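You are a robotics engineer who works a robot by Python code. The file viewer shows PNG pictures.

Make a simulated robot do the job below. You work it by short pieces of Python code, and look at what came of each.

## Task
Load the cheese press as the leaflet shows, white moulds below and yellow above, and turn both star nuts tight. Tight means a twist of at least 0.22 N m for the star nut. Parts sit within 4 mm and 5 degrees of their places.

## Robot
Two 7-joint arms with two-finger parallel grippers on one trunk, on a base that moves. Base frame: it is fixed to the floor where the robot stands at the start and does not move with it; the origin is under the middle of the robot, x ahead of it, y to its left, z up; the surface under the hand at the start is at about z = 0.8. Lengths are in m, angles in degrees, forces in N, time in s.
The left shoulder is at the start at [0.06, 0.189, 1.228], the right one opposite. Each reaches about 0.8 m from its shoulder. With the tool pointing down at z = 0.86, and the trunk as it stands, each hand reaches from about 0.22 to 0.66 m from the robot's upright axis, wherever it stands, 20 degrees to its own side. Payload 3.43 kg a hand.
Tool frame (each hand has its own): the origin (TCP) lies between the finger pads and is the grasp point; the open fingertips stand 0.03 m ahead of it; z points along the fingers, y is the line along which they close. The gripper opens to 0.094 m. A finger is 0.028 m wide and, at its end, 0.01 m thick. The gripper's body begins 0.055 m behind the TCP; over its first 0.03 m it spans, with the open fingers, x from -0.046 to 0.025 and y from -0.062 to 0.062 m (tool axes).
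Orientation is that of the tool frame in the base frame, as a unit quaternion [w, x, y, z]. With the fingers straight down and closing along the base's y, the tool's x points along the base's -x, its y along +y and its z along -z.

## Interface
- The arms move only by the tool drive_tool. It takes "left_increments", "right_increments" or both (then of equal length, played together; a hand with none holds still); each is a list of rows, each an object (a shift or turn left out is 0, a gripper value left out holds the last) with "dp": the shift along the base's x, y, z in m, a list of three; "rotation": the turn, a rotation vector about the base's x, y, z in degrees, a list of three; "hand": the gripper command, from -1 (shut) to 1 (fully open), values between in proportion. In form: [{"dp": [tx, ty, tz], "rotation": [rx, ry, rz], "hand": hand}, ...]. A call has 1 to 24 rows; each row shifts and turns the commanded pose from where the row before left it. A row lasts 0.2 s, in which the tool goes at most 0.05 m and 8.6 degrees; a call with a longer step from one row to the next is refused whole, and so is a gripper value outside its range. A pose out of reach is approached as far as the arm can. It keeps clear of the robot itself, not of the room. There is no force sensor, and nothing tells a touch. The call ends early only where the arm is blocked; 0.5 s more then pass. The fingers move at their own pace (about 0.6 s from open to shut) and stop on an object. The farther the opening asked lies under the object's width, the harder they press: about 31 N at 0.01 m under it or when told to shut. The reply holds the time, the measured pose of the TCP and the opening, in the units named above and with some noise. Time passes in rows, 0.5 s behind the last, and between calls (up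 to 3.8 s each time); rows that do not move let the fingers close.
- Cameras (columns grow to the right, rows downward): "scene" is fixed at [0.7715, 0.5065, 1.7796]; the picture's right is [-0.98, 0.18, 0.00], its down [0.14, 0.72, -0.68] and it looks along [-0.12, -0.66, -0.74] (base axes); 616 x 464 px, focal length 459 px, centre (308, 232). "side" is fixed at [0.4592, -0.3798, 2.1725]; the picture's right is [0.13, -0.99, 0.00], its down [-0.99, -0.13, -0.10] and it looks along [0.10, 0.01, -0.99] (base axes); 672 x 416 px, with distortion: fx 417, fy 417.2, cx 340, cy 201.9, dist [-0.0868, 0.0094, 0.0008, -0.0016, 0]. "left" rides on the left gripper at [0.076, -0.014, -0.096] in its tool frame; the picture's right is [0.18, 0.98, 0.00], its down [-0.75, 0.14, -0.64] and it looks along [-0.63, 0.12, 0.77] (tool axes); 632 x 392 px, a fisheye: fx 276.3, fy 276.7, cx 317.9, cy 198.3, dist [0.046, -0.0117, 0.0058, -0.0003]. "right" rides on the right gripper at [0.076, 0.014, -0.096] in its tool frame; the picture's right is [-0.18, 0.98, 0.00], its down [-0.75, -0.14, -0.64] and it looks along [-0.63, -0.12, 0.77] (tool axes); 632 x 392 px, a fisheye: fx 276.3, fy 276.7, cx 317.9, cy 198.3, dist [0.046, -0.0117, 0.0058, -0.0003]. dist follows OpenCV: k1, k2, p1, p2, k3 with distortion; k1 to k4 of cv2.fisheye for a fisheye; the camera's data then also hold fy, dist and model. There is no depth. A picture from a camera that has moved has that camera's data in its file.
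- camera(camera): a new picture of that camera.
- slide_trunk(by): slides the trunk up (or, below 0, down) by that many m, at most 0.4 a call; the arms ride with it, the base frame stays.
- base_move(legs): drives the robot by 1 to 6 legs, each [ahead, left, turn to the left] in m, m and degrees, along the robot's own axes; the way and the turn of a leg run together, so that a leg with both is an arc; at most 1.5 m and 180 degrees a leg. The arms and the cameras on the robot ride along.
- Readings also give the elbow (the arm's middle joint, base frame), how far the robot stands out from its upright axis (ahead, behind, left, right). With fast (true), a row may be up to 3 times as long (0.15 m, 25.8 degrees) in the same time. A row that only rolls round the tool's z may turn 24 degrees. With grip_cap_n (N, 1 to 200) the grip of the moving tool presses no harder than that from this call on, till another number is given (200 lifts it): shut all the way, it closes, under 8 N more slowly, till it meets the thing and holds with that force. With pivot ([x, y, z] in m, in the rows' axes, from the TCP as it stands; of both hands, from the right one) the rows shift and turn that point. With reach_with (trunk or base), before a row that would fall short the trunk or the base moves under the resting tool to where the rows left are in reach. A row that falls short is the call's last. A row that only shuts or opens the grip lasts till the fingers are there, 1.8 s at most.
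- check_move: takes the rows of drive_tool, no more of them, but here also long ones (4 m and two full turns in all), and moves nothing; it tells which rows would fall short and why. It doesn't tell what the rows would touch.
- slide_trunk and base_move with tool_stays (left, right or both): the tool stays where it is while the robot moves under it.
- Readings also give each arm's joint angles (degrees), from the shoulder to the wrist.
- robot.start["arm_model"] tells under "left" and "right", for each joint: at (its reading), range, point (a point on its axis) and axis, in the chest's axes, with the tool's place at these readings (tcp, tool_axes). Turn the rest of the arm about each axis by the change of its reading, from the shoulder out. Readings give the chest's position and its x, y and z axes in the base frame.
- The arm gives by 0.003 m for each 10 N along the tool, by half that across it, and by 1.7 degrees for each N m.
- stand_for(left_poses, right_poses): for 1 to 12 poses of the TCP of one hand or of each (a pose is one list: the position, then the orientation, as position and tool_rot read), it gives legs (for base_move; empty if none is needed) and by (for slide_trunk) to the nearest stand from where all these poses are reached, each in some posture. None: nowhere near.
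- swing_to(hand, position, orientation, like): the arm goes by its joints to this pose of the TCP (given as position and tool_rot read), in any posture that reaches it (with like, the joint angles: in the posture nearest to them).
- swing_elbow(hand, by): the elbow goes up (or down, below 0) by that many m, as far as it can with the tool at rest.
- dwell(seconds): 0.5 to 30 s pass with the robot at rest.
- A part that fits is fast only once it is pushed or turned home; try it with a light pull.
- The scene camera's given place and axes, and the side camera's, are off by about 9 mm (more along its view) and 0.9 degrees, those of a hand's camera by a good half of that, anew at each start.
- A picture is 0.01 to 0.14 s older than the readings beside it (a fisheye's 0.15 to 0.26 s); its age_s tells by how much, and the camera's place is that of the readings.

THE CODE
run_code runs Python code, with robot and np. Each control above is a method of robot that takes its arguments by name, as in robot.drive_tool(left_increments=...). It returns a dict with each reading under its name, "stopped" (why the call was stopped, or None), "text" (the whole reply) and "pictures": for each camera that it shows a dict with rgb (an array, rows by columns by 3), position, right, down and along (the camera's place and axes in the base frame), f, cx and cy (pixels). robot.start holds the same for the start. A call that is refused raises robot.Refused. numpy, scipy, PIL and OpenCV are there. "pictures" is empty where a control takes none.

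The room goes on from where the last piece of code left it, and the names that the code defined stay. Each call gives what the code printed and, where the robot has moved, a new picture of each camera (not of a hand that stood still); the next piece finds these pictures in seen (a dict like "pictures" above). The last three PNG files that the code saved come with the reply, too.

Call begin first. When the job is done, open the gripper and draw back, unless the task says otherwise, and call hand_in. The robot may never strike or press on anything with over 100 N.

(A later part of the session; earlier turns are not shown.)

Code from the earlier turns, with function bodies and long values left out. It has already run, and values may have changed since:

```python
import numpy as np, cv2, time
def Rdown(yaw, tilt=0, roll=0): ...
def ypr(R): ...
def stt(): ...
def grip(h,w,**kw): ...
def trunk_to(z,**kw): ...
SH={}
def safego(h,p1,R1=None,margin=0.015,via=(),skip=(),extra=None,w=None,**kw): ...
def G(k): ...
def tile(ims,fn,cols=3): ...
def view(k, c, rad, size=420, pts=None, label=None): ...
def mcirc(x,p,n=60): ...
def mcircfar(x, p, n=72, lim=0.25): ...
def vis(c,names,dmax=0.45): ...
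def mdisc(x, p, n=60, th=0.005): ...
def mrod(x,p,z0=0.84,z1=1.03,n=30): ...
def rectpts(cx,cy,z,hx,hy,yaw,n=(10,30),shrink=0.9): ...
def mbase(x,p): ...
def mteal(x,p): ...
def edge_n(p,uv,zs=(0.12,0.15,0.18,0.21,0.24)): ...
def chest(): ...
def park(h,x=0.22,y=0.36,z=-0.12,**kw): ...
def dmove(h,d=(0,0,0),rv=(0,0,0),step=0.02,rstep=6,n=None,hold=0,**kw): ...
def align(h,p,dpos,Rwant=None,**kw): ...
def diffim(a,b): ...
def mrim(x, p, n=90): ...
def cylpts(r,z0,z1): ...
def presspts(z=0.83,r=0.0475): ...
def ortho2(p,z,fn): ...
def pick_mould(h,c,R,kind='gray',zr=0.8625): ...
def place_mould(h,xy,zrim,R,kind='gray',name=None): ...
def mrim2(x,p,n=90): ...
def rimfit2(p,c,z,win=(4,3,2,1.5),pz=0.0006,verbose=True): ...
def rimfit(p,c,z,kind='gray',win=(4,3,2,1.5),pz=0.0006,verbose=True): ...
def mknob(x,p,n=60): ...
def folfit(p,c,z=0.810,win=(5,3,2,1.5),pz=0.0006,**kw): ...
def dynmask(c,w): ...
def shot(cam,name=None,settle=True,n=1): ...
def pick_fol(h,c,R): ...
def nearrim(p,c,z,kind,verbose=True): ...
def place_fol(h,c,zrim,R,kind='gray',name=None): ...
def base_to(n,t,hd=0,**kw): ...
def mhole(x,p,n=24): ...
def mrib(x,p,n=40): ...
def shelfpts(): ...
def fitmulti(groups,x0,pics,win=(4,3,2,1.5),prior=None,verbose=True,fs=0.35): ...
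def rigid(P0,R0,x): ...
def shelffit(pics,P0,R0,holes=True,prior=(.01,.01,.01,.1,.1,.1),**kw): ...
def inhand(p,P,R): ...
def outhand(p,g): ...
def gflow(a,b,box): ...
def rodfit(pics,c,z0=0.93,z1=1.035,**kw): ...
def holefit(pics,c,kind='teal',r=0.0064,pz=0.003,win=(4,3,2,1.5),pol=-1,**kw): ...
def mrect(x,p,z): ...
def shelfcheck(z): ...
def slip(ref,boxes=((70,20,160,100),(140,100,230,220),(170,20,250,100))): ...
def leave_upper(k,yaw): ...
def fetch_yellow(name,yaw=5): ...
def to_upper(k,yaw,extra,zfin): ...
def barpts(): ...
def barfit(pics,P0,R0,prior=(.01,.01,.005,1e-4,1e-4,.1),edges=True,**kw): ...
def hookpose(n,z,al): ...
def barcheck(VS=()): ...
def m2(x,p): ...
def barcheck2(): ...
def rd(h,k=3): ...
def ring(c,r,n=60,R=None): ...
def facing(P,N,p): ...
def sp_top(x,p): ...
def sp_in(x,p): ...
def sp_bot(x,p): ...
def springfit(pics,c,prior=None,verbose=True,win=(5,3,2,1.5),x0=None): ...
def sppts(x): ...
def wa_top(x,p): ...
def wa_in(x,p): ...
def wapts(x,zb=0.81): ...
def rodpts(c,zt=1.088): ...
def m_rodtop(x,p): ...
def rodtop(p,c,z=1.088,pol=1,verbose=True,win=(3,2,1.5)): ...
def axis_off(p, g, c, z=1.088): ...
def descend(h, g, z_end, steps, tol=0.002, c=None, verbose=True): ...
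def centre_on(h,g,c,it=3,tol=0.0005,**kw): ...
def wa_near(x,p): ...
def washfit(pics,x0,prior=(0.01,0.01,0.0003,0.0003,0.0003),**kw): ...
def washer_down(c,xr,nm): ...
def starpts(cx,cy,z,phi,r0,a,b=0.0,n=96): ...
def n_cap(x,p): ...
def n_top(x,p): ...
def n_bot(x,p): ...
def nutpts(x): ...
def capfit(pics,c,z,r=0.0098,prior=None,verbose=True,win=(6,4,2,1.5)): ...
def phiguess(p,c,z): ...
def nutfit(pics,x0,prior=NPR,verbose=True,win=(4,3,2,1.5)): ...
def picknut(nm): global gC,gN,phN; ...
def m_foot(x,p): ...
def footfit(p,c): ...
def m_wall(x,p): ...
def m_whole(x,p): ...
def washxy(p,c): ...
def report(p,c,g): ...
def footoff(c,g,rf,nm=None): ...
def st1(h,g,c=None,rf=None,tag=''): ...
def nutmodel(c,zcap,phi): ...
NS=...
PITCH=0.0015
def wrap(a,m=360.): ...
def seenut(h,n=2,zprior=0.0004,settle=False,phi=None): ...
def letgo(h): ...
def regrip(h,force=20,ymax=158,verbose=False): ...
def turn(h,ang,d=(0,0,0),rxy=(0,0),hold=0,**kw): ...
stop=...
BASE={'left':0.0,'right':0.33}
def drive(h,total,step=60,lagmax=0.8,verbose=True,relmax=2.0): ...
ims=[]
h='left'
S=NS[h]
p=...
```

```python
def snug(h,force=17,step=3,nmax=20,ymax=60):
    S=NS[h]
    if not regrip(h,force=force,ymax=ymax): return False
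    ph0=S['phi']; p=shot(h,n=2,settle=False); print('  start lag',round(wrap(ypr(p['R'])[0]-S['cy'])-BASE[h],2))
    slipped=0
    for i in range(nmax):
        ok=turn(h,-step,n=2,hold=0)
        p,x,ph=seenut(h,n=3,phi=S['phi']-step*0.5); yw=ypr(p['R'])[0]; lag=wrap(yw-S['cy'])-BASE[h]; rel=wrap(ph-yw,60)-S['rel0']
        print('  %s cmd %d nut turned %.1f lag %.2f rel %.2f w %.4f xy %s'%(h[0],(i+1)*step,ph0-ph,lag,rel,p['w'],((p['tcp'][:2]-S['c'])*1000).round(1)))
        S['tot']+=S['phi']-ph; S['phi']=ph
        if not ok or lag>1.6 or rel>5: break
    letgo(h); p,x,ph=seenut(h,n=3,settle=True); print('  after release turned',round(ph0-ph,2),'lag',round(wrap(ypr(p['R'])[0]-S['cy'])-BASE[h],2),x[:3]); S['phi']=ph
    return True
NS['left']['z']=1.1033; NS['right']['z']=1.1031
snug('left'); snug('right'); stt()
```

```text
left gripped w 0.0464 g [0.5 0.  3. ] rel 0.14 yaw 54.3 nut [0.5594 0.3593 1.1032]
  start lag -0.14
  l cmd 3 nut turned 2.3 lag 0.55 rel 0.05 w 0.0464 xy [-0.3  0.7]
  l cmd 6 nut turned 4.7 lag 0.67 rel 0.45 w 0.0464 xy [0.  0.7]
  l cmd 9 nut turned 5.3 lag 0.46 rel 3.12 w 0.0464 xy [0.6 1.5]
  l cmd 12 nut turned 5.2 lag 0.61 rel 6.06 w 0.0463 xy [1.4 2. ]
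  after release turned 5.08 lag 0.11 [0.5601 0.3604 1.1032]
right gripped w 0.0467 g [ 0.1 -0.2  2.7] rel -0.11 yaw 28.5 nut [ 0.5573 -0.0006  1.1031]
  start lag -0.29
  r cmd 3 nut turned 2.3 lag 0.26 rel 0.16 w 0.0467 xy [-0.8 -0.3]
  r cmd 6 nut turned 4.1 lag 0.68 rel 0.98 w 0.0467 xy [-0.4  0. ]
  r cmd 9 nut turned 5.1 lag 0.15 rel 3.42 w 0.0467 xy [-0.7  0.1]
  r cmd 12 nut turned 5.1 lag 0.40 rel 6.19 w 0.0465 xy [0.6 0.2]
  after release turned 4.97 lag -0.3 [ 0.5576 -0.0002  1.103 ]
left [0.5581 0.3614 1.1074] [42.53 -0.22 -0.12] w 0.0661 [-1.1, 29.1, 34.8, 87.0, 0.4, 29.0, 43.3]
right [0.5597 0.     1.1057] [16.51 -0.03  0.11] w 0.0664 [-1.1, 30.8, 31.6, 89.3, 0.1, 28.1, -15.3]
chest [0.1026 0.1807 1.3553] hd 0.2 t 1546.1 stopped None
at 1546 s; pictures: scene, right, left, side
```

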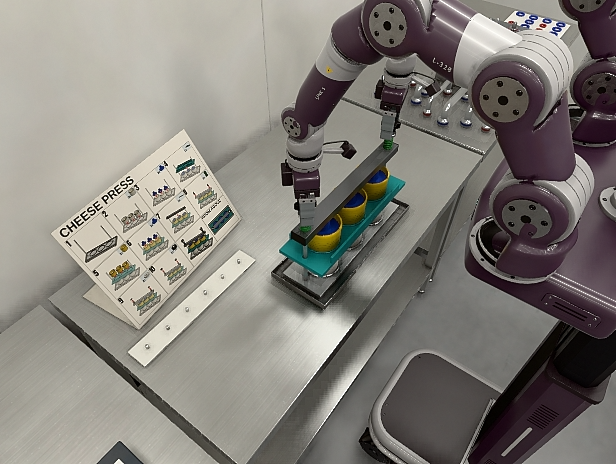

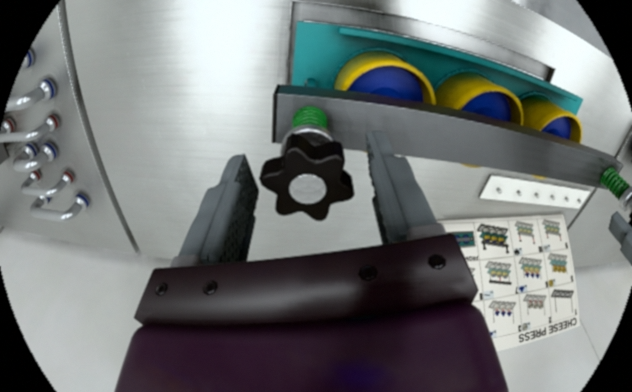

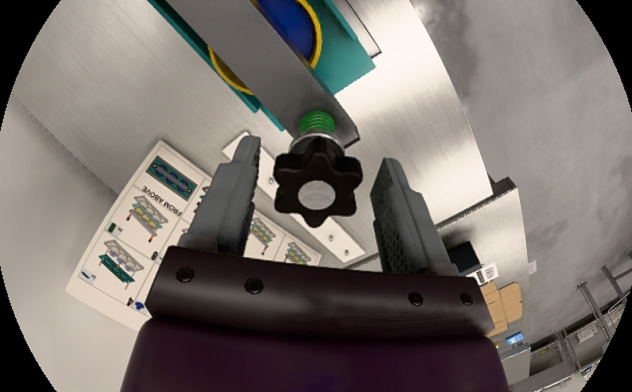

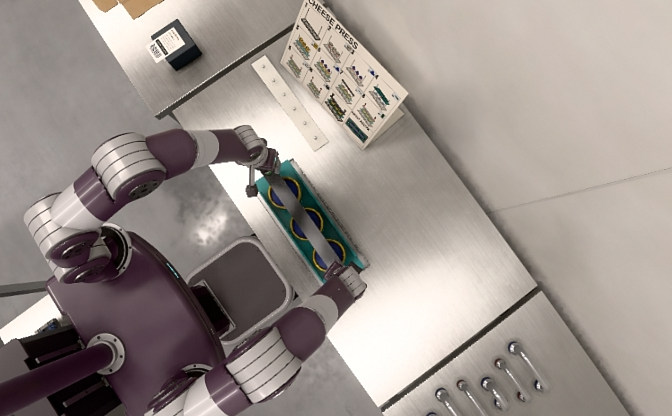

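```python
snug('left',force=21,step=2.5); snug('right',force=21,step=2.5); stt()
```

```text
left gripped w 0.0464 g [0.7 0.1 3.5] rel 0.15 yaw 49.3 nut [0.5597 0.36   1.1033]
  start lag -0.1
  l cmd 2 nut turned 1.6 lag 0.86 rel -0.05 w 0.0464 xy [0.9 0.6]
  l cmd 5 nut turned 3.2 lag 0.82 rel 0.85 w 0.0464 xy [1.  1.1]
  l cmd 7 nut turned 3.4 lag 0.89 rel 3.09 w 0.0464 xy [0.8 1.4]
  l cmd 10 nut turned 3.6 lag 0.59 rel 5.72 w 0.0463 xy [1.3 0.9]
  after release turned 3.39 lag 0.11 [0.5599 0.3596 1.1033]
right gripped w 0.0464 g [-0.9 -0.3  3. ] rel -0.1 yaw 23.3 nut [ 0.5585 -0.0005  1.1031]
  start lag -0.47
  r cmd 2 nut turned 1.7 lag 0.33 rel -0.01 w 0.0464 xy [-0.9 -0.4]
  r cmd 5 nut turned 3.4 lag 0.50 rel 0.68 w 0.0464 xy [-2.   0.4]
  r cmd 7 nut turned 4.9 lag 0.31 rel 1.79 w 0.0464 xy [-0.7  0.7]
  r cmd 10 nut turned 4.9 lag 0.58 rel 4.02 w 0.0467 xy [0.1 0.1]
  r cmd 12 nut turned 6.6 lag 0.55 rel 4.84 w 0.0464 xy [1.  0.6]
  r cmd 15 nut turned 8.7 lag 0.55 rel 5.25 w 0.0464 xy [0.1 0.4]
  after release turned 8.56 lag -0.59 [0.5583 0.     1.103 ]
left [0.558  0.3602 1.1058] [39.55  0.25 -0.33] w 0.0664 [-1.2, 29.1, 35.0, 87.2, 0.3, 28.4, 40.3]
right [0.5586 0.0013 1.1058] [ 8.1  -0.25  0.03] w 0.0661 [-1.2, 30.9, 31.7, 89.3, -0.1, 28.2, -6.8]
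chest [0.1029 0.1806 1.3543] hd 0.2 t 1561.7 stopped None
at 1562 s; pictures: scene, right, left, side
```

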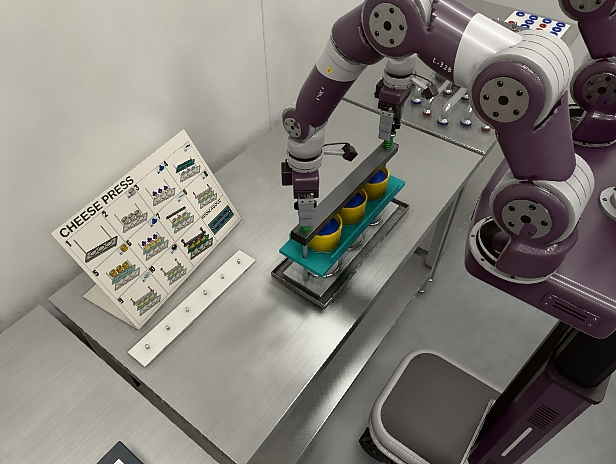

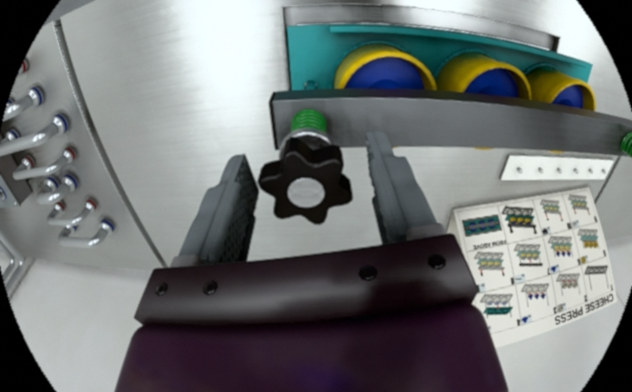

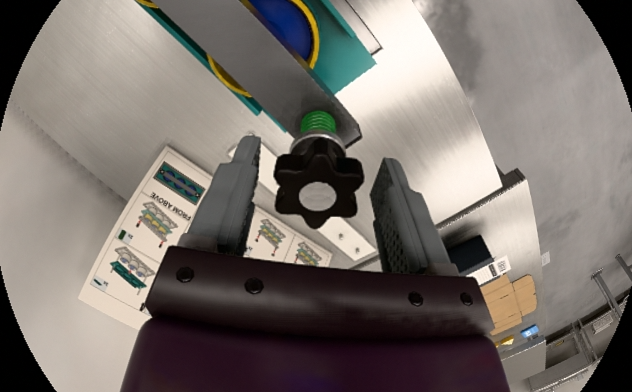

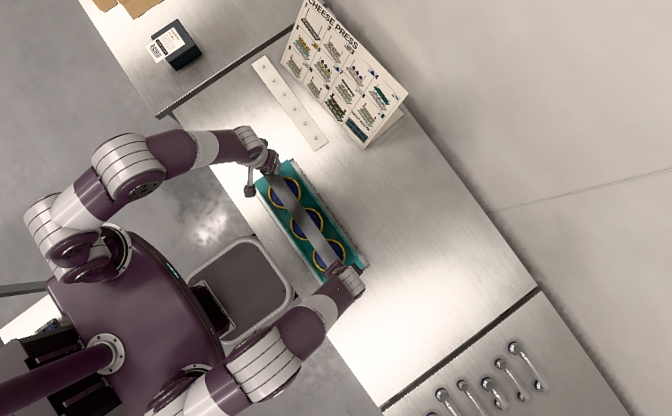

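```python
snug('right',force=12,step=2.5,nmax=3); snug('left',force=12,step=2.5,nmax=3); stt()
```

```text
right gripped w 0.0469 g [-0.  -0.3  2.7] rel -0.04 yaw 14.6 nut [ 0.5578 -0.0005  1.1031]
  start lag -0.34
  r cmd 2 nut turned 1.4 lag 0.28 rel 0.51 w 0.0469 xy [-0.1  0.6]
  r cmd 5 nut turned 1.5 lag 0.13 rel 3.04 w 0.0469 xy [-1.3  0.2]
  r cmd 7 nut turned 1.6 lag 0.25 rel 5.34 w 0.0468 xy [-0.5  0.1]
  after release turned -0.19 lag -0.24 [ 0.5588 -0.0005  1.1031]
left gripped w 0.0469 g [-1.   0.2  3.8] rel 0.37 yaw 45.8 nut [0.5599 0.3595 1.1033]
  start lag -0.26
  l cmd 2 nut turned 1.0 lag 0.36 rel 0.86 w 0.0467 xy [-0.3 -0.7]
  l cmd 5 nut turned 0.3 lag 0.54 rel 3.90 w 0.0469 xy [-0.2 -0.7]
  l cmd 7 nut turned 0.2 lag 0.03 rel 6.98 w 0.0461 xy [ 0.4 -1.1]
  after release turned -0.1 lag 0.16 [0.5596 0.3595 1.1033]
left [0.5595 0.3594 1.1064] [38.62 -0.22 -0.13] w 0.0667 [-1.5, 29.2, 34.7, 87.0, 0.3, 29.0, 39.7]
right [0.5572 0.     1.1041] [ 7.23  0.15 -0.07] w 0.0654 [-1.1, 30.6, 31.9, 89.6, 0.1, 27.5, -6.1]
chest [0.1026 0.1798 1.355 ] hd 0.2 t 1576.4 stopped None
at 1576 s; pictures: scene, side
```

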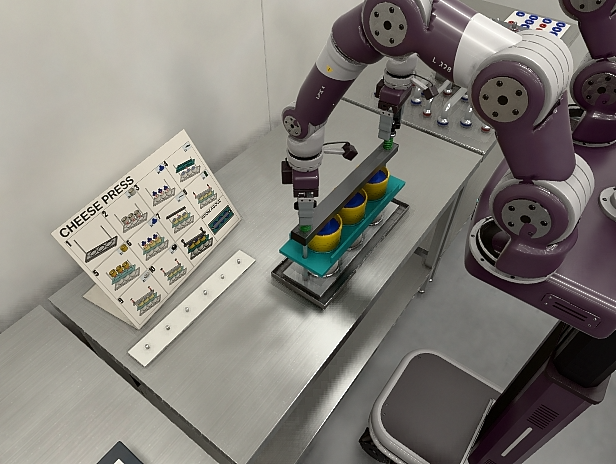

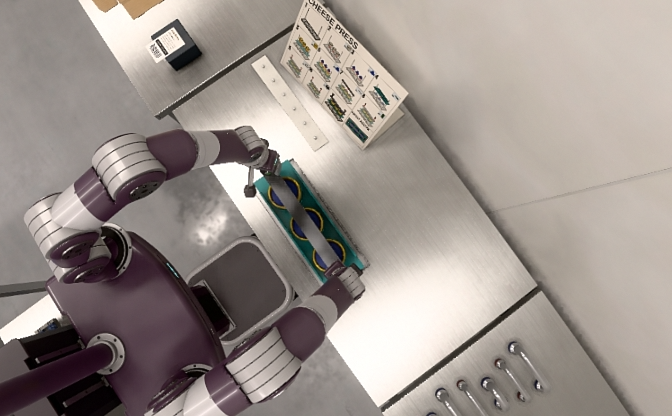

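```python
dmove('left',(0,0,0.10),step=0.025); dmove('right',(0,0,0.10),step=0.025)
grip('left',0.094); grip('right',0.094)
print(park('right',x=0.24,y=0.30,z=-0.12))
print(safego('left',np.array([0.46,0.37,1.21]),Rdown(0)))
base_to(0.0,0.05,0); trunk_to(1.30)
ims=[]
for nm,pos,R_ in [('F0',(0.45,0.36,1.06),Rdown(0,32)),('F1',(0.44,0.18,0.98),Rdown(0,32)),('F2',(0.45,0.02,1.06),Rdown(-10,32))]:
    r=safego('left',np.array(pos),R_,margin=0.03); print(nm,r)
    if r: shot('left',nm,n=4)
stt()
tile([view(SH['F0'],[0.559,0.36,1.05],0.07,500),view(SH['F2'],[0.558,0.0,1.05],0.07,500),view(SH['F1'],[0.558,0.18,0.92],0.22,500)],'a.png')
```

```text
True
True
F0 True
NOT MOVED left hand would fall short: row 4, 5, 6 (row 4: joint 3, 5 at its end (1 is at the shoulder); short by 0.022 m and 1.0 degrees; another posture of the arm reaches the last pose; with reach_with the robot looks for a place from which the rows are in reach)
F1 False
NOT MOVED left hand would fall short: row 3, 4, 5, 6 (row 3: joint 2, 3, 5 at its end (1 is at the shoulder); short by 0.029 m and 1.0 degrees; another posture of the arm reaches the last pose; with reach_with the robot looks for a place from which the rows are in reach)
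F2 False
left [0.4511 0.3602 1.06  ] [-0.06 31.76  0.03] w 0.0942 [22.6, -12.2, 96.0, 62.8, 73.3, 12.4, -92.7]
right [ 0.2455 -0.2456  1.1802] [-19.84   0.1    0.06] w 0.0935 [31.2, -13.5, 31.5, 131.0, 0.2, 31.1, -11.4]
chest [0.0015 0.053  1.3035] hd 0.2 t 1593.9 stopped None
Traceback (most recent call last):
  File "code132", line 12, in <module>
    tile([view(SH['F0'],[0.559,0.36,1.05],0.07,500),view(SH['F2'],[0.558,0.0,1.05],0.07,500),view(SH['F1'],[0.558,0.18,0.92],0.22,500)],'a.png')
                                                         ~~^^^^^^
KeyError: 'F2'
at 1594 s; pictures: scene, right, left, side
```

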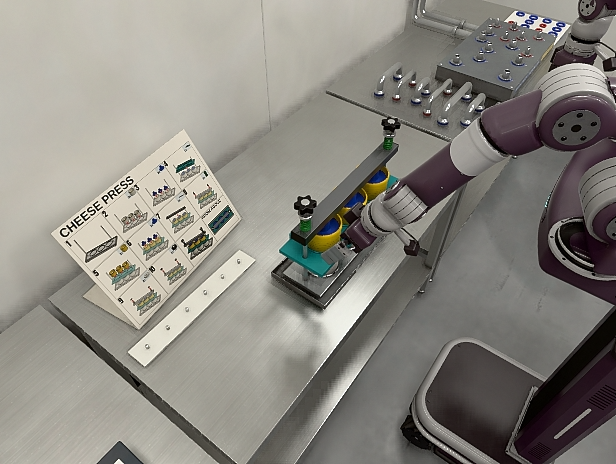

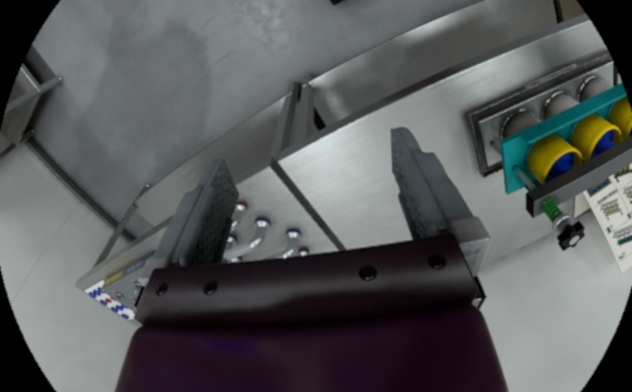

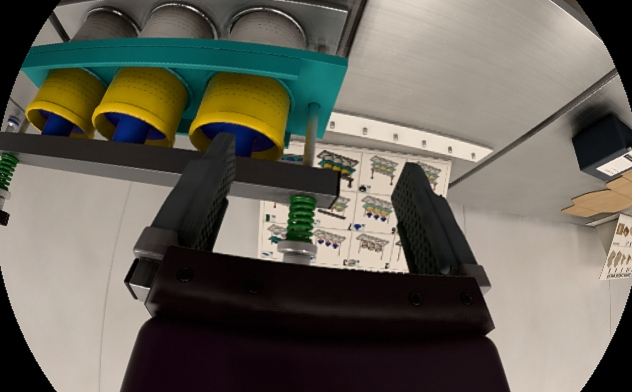

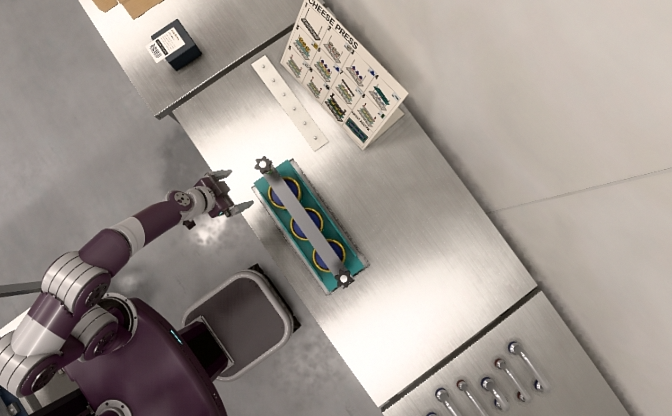

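```python
trunk_to(1.345); shot('left','F0b',n=4)
base_to(-0.01,-0.13,0); shot('left','F1',n=4)
base_to(-0.01,-0.30,0); shot('left','F2',n=4); stt()
tile([view(SH['F0b'],[0.559,0.36,1.06],0.055,520),view(SH['F2'],[0.558,0.0,1.06],0.055,520),view(SH['F1'],[0.558,0.18,0.94],0.24,520),
      view(SH['F0'],[0.559,0.27,0.93],0.15,520),view(SH['F2'],[0.558,0.09,0.93],0.15,520)],'a.png')
```

```text
left [0.4383 0.0116 1.1018] [ 0.17 31.78 -0.03] w 0.0942 [22.6, -12.4, 95.1, 64.0, 73.3, 12.4, -92.7]
right [ 0.2362 -0.5941  1.22  ] [-19.49   0.03   0.16] w 0.0935 [31.2, -13.7, 30.9, 131.0, 0.2, 31.9, -11.3]
chest [-0.0099 -0.2965  1.3416] hd 0.5 t 1603.7 stopped None
at 1604 s; pictures: scene, right, left, side, a.png
```

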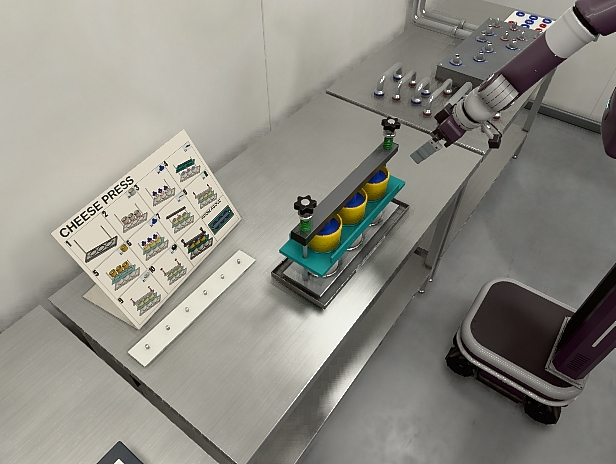

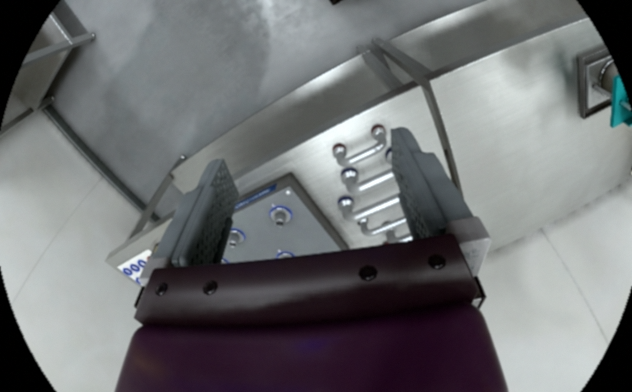

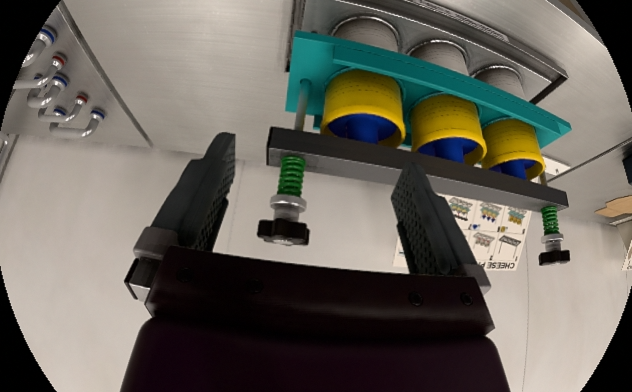

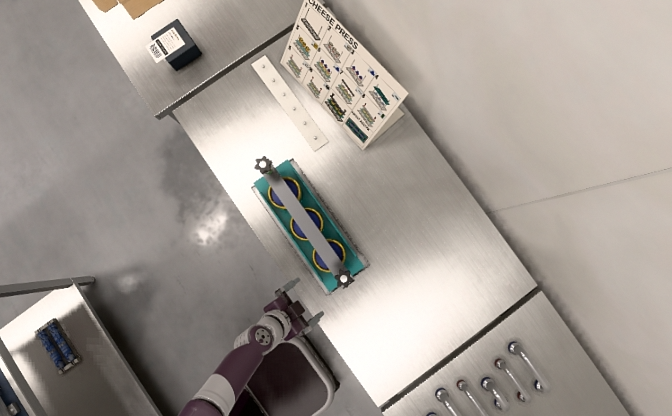

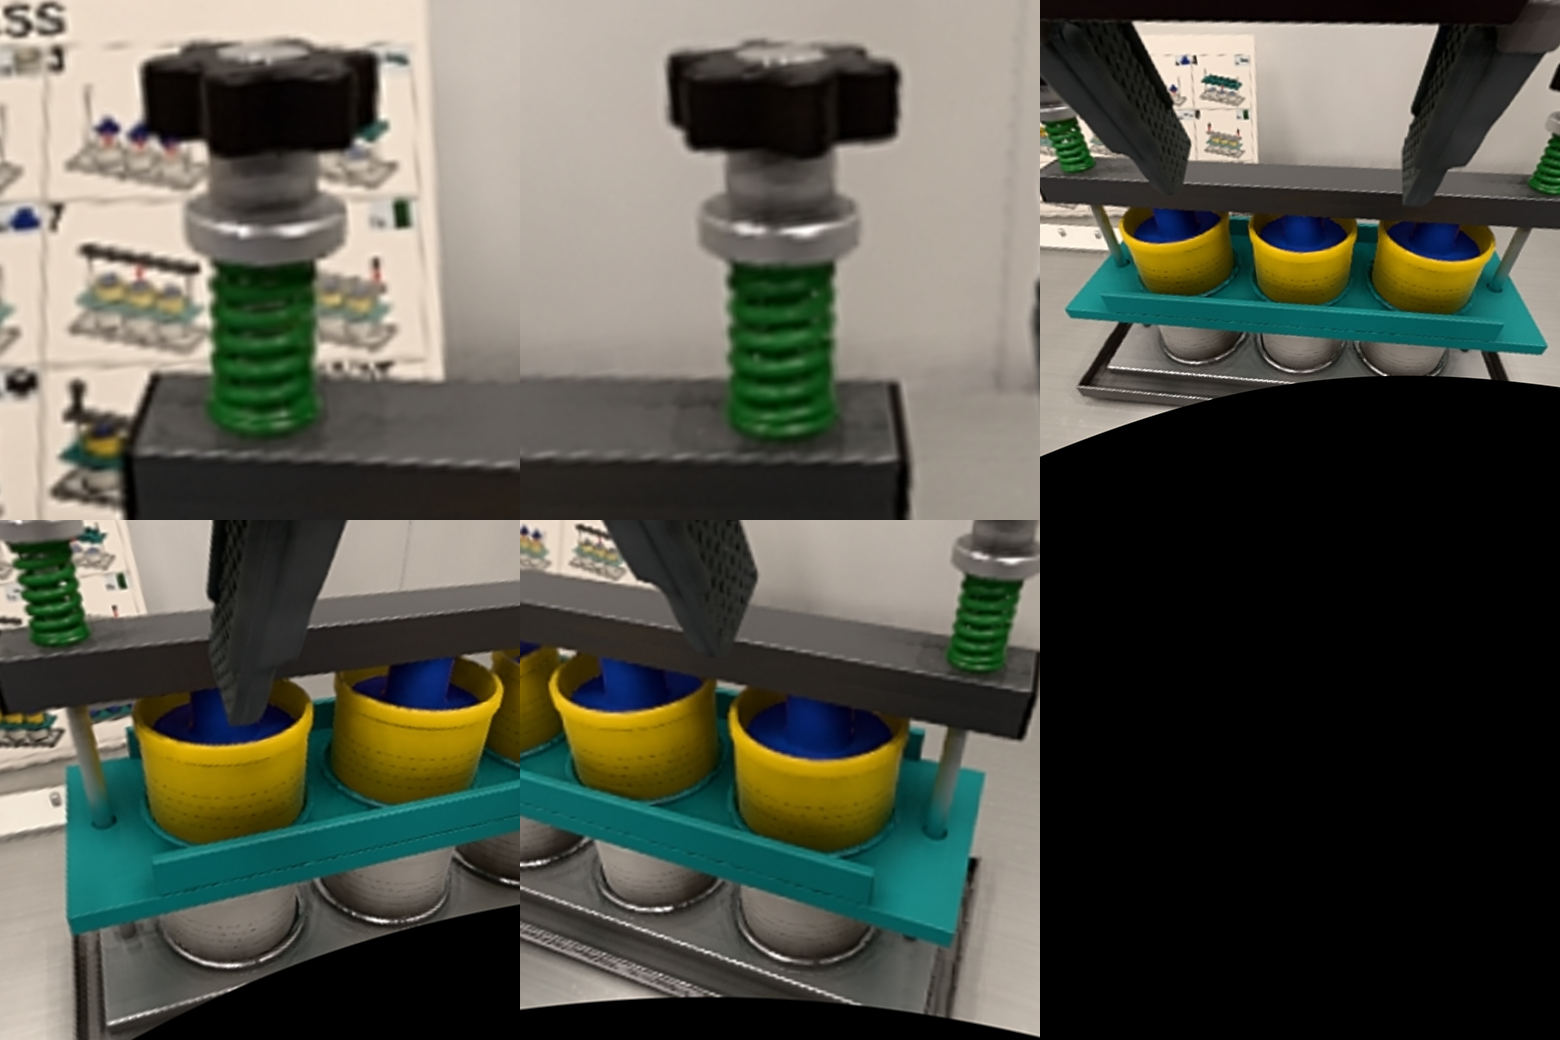

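```python
base_to(-0.04,-0.02,0)
print(safego('left',np.array([0.36,0.30,1.20]),Rdown(0,10),margin=0.03))
stt()
from PIL import Image
s=robot.camera(camera='scene')['pictures']['scene']['rgb']; d=robot.camera(camera='side')['pictures']['side']['rgb']
s0=robot.start['pictures']['scene']['rgb']; d0=robot.start['pictures']['side']['rgb']
im=Image.new('RGB',(1344,880))
for a,xy in [(s0,(0,0)),(s,(672,0)),(d0,(0,464)),(d,(672,464))]: im.paste(Image.fromarray(np.asarray(a,np.uint8)),xy)
im.save('a.png')
```

```text
True
left [0.36   0.3008 1.1997] [-0.21 10.27 -0.02] w 0.0942 [23.4, 15.7, 16.2, 115.2, 10.4, 23.9, -33.1]
right [ 0.2047 -0.319   1.2191] [-19.49  -0.     0.  ] w 0.0935 [31.2, -13.7, 30.9, 131.0, 0.2, 31.9, -11.3]
chest [-0.0405 -0.0229  1.3418] hd 0.5 t 1609.0 stopped None
at 1609 s; pictures: scene, right, left, side, a.png
```

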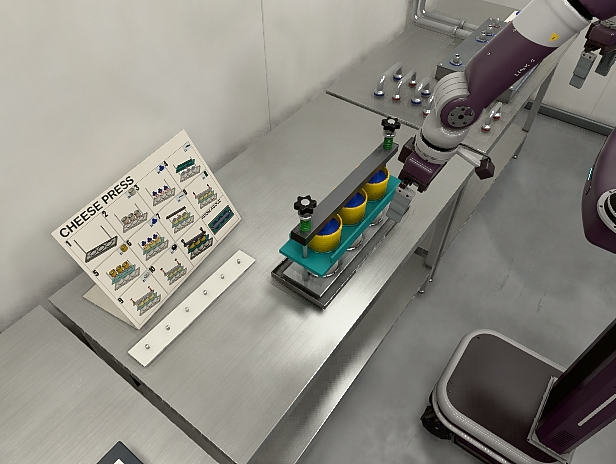

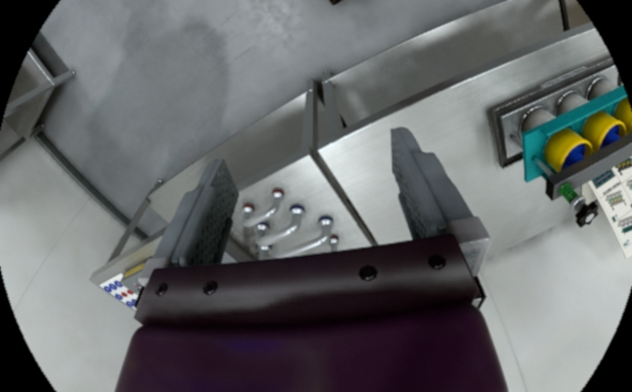

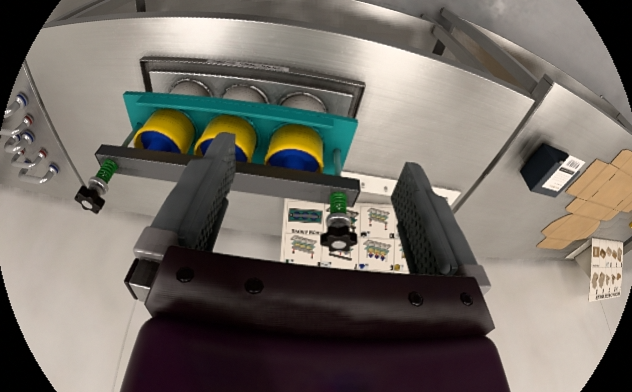

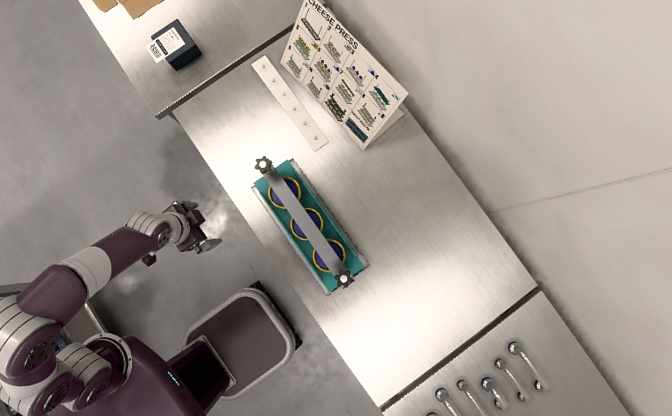

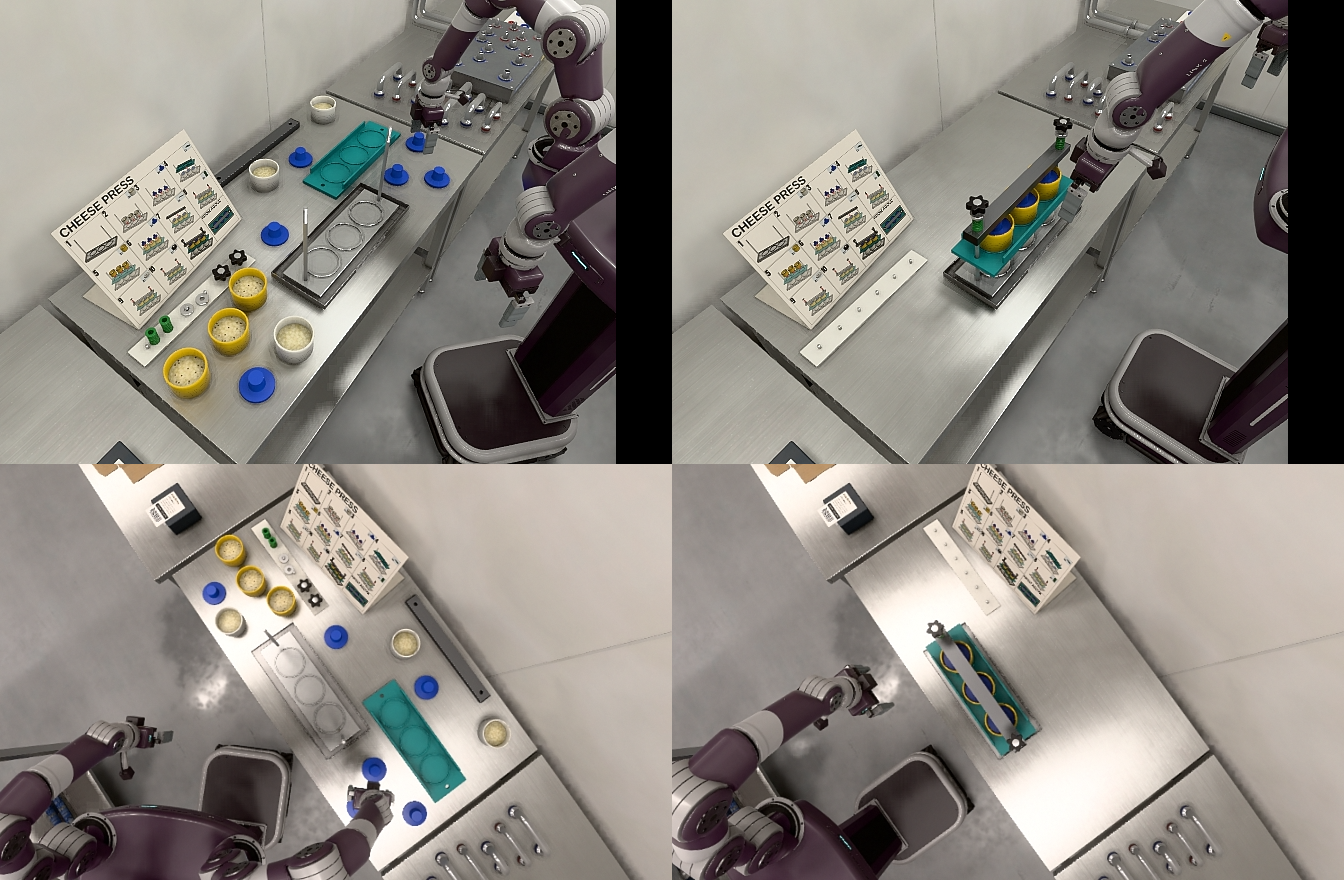

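Request:
hand_in()

```text
Handed in.
```

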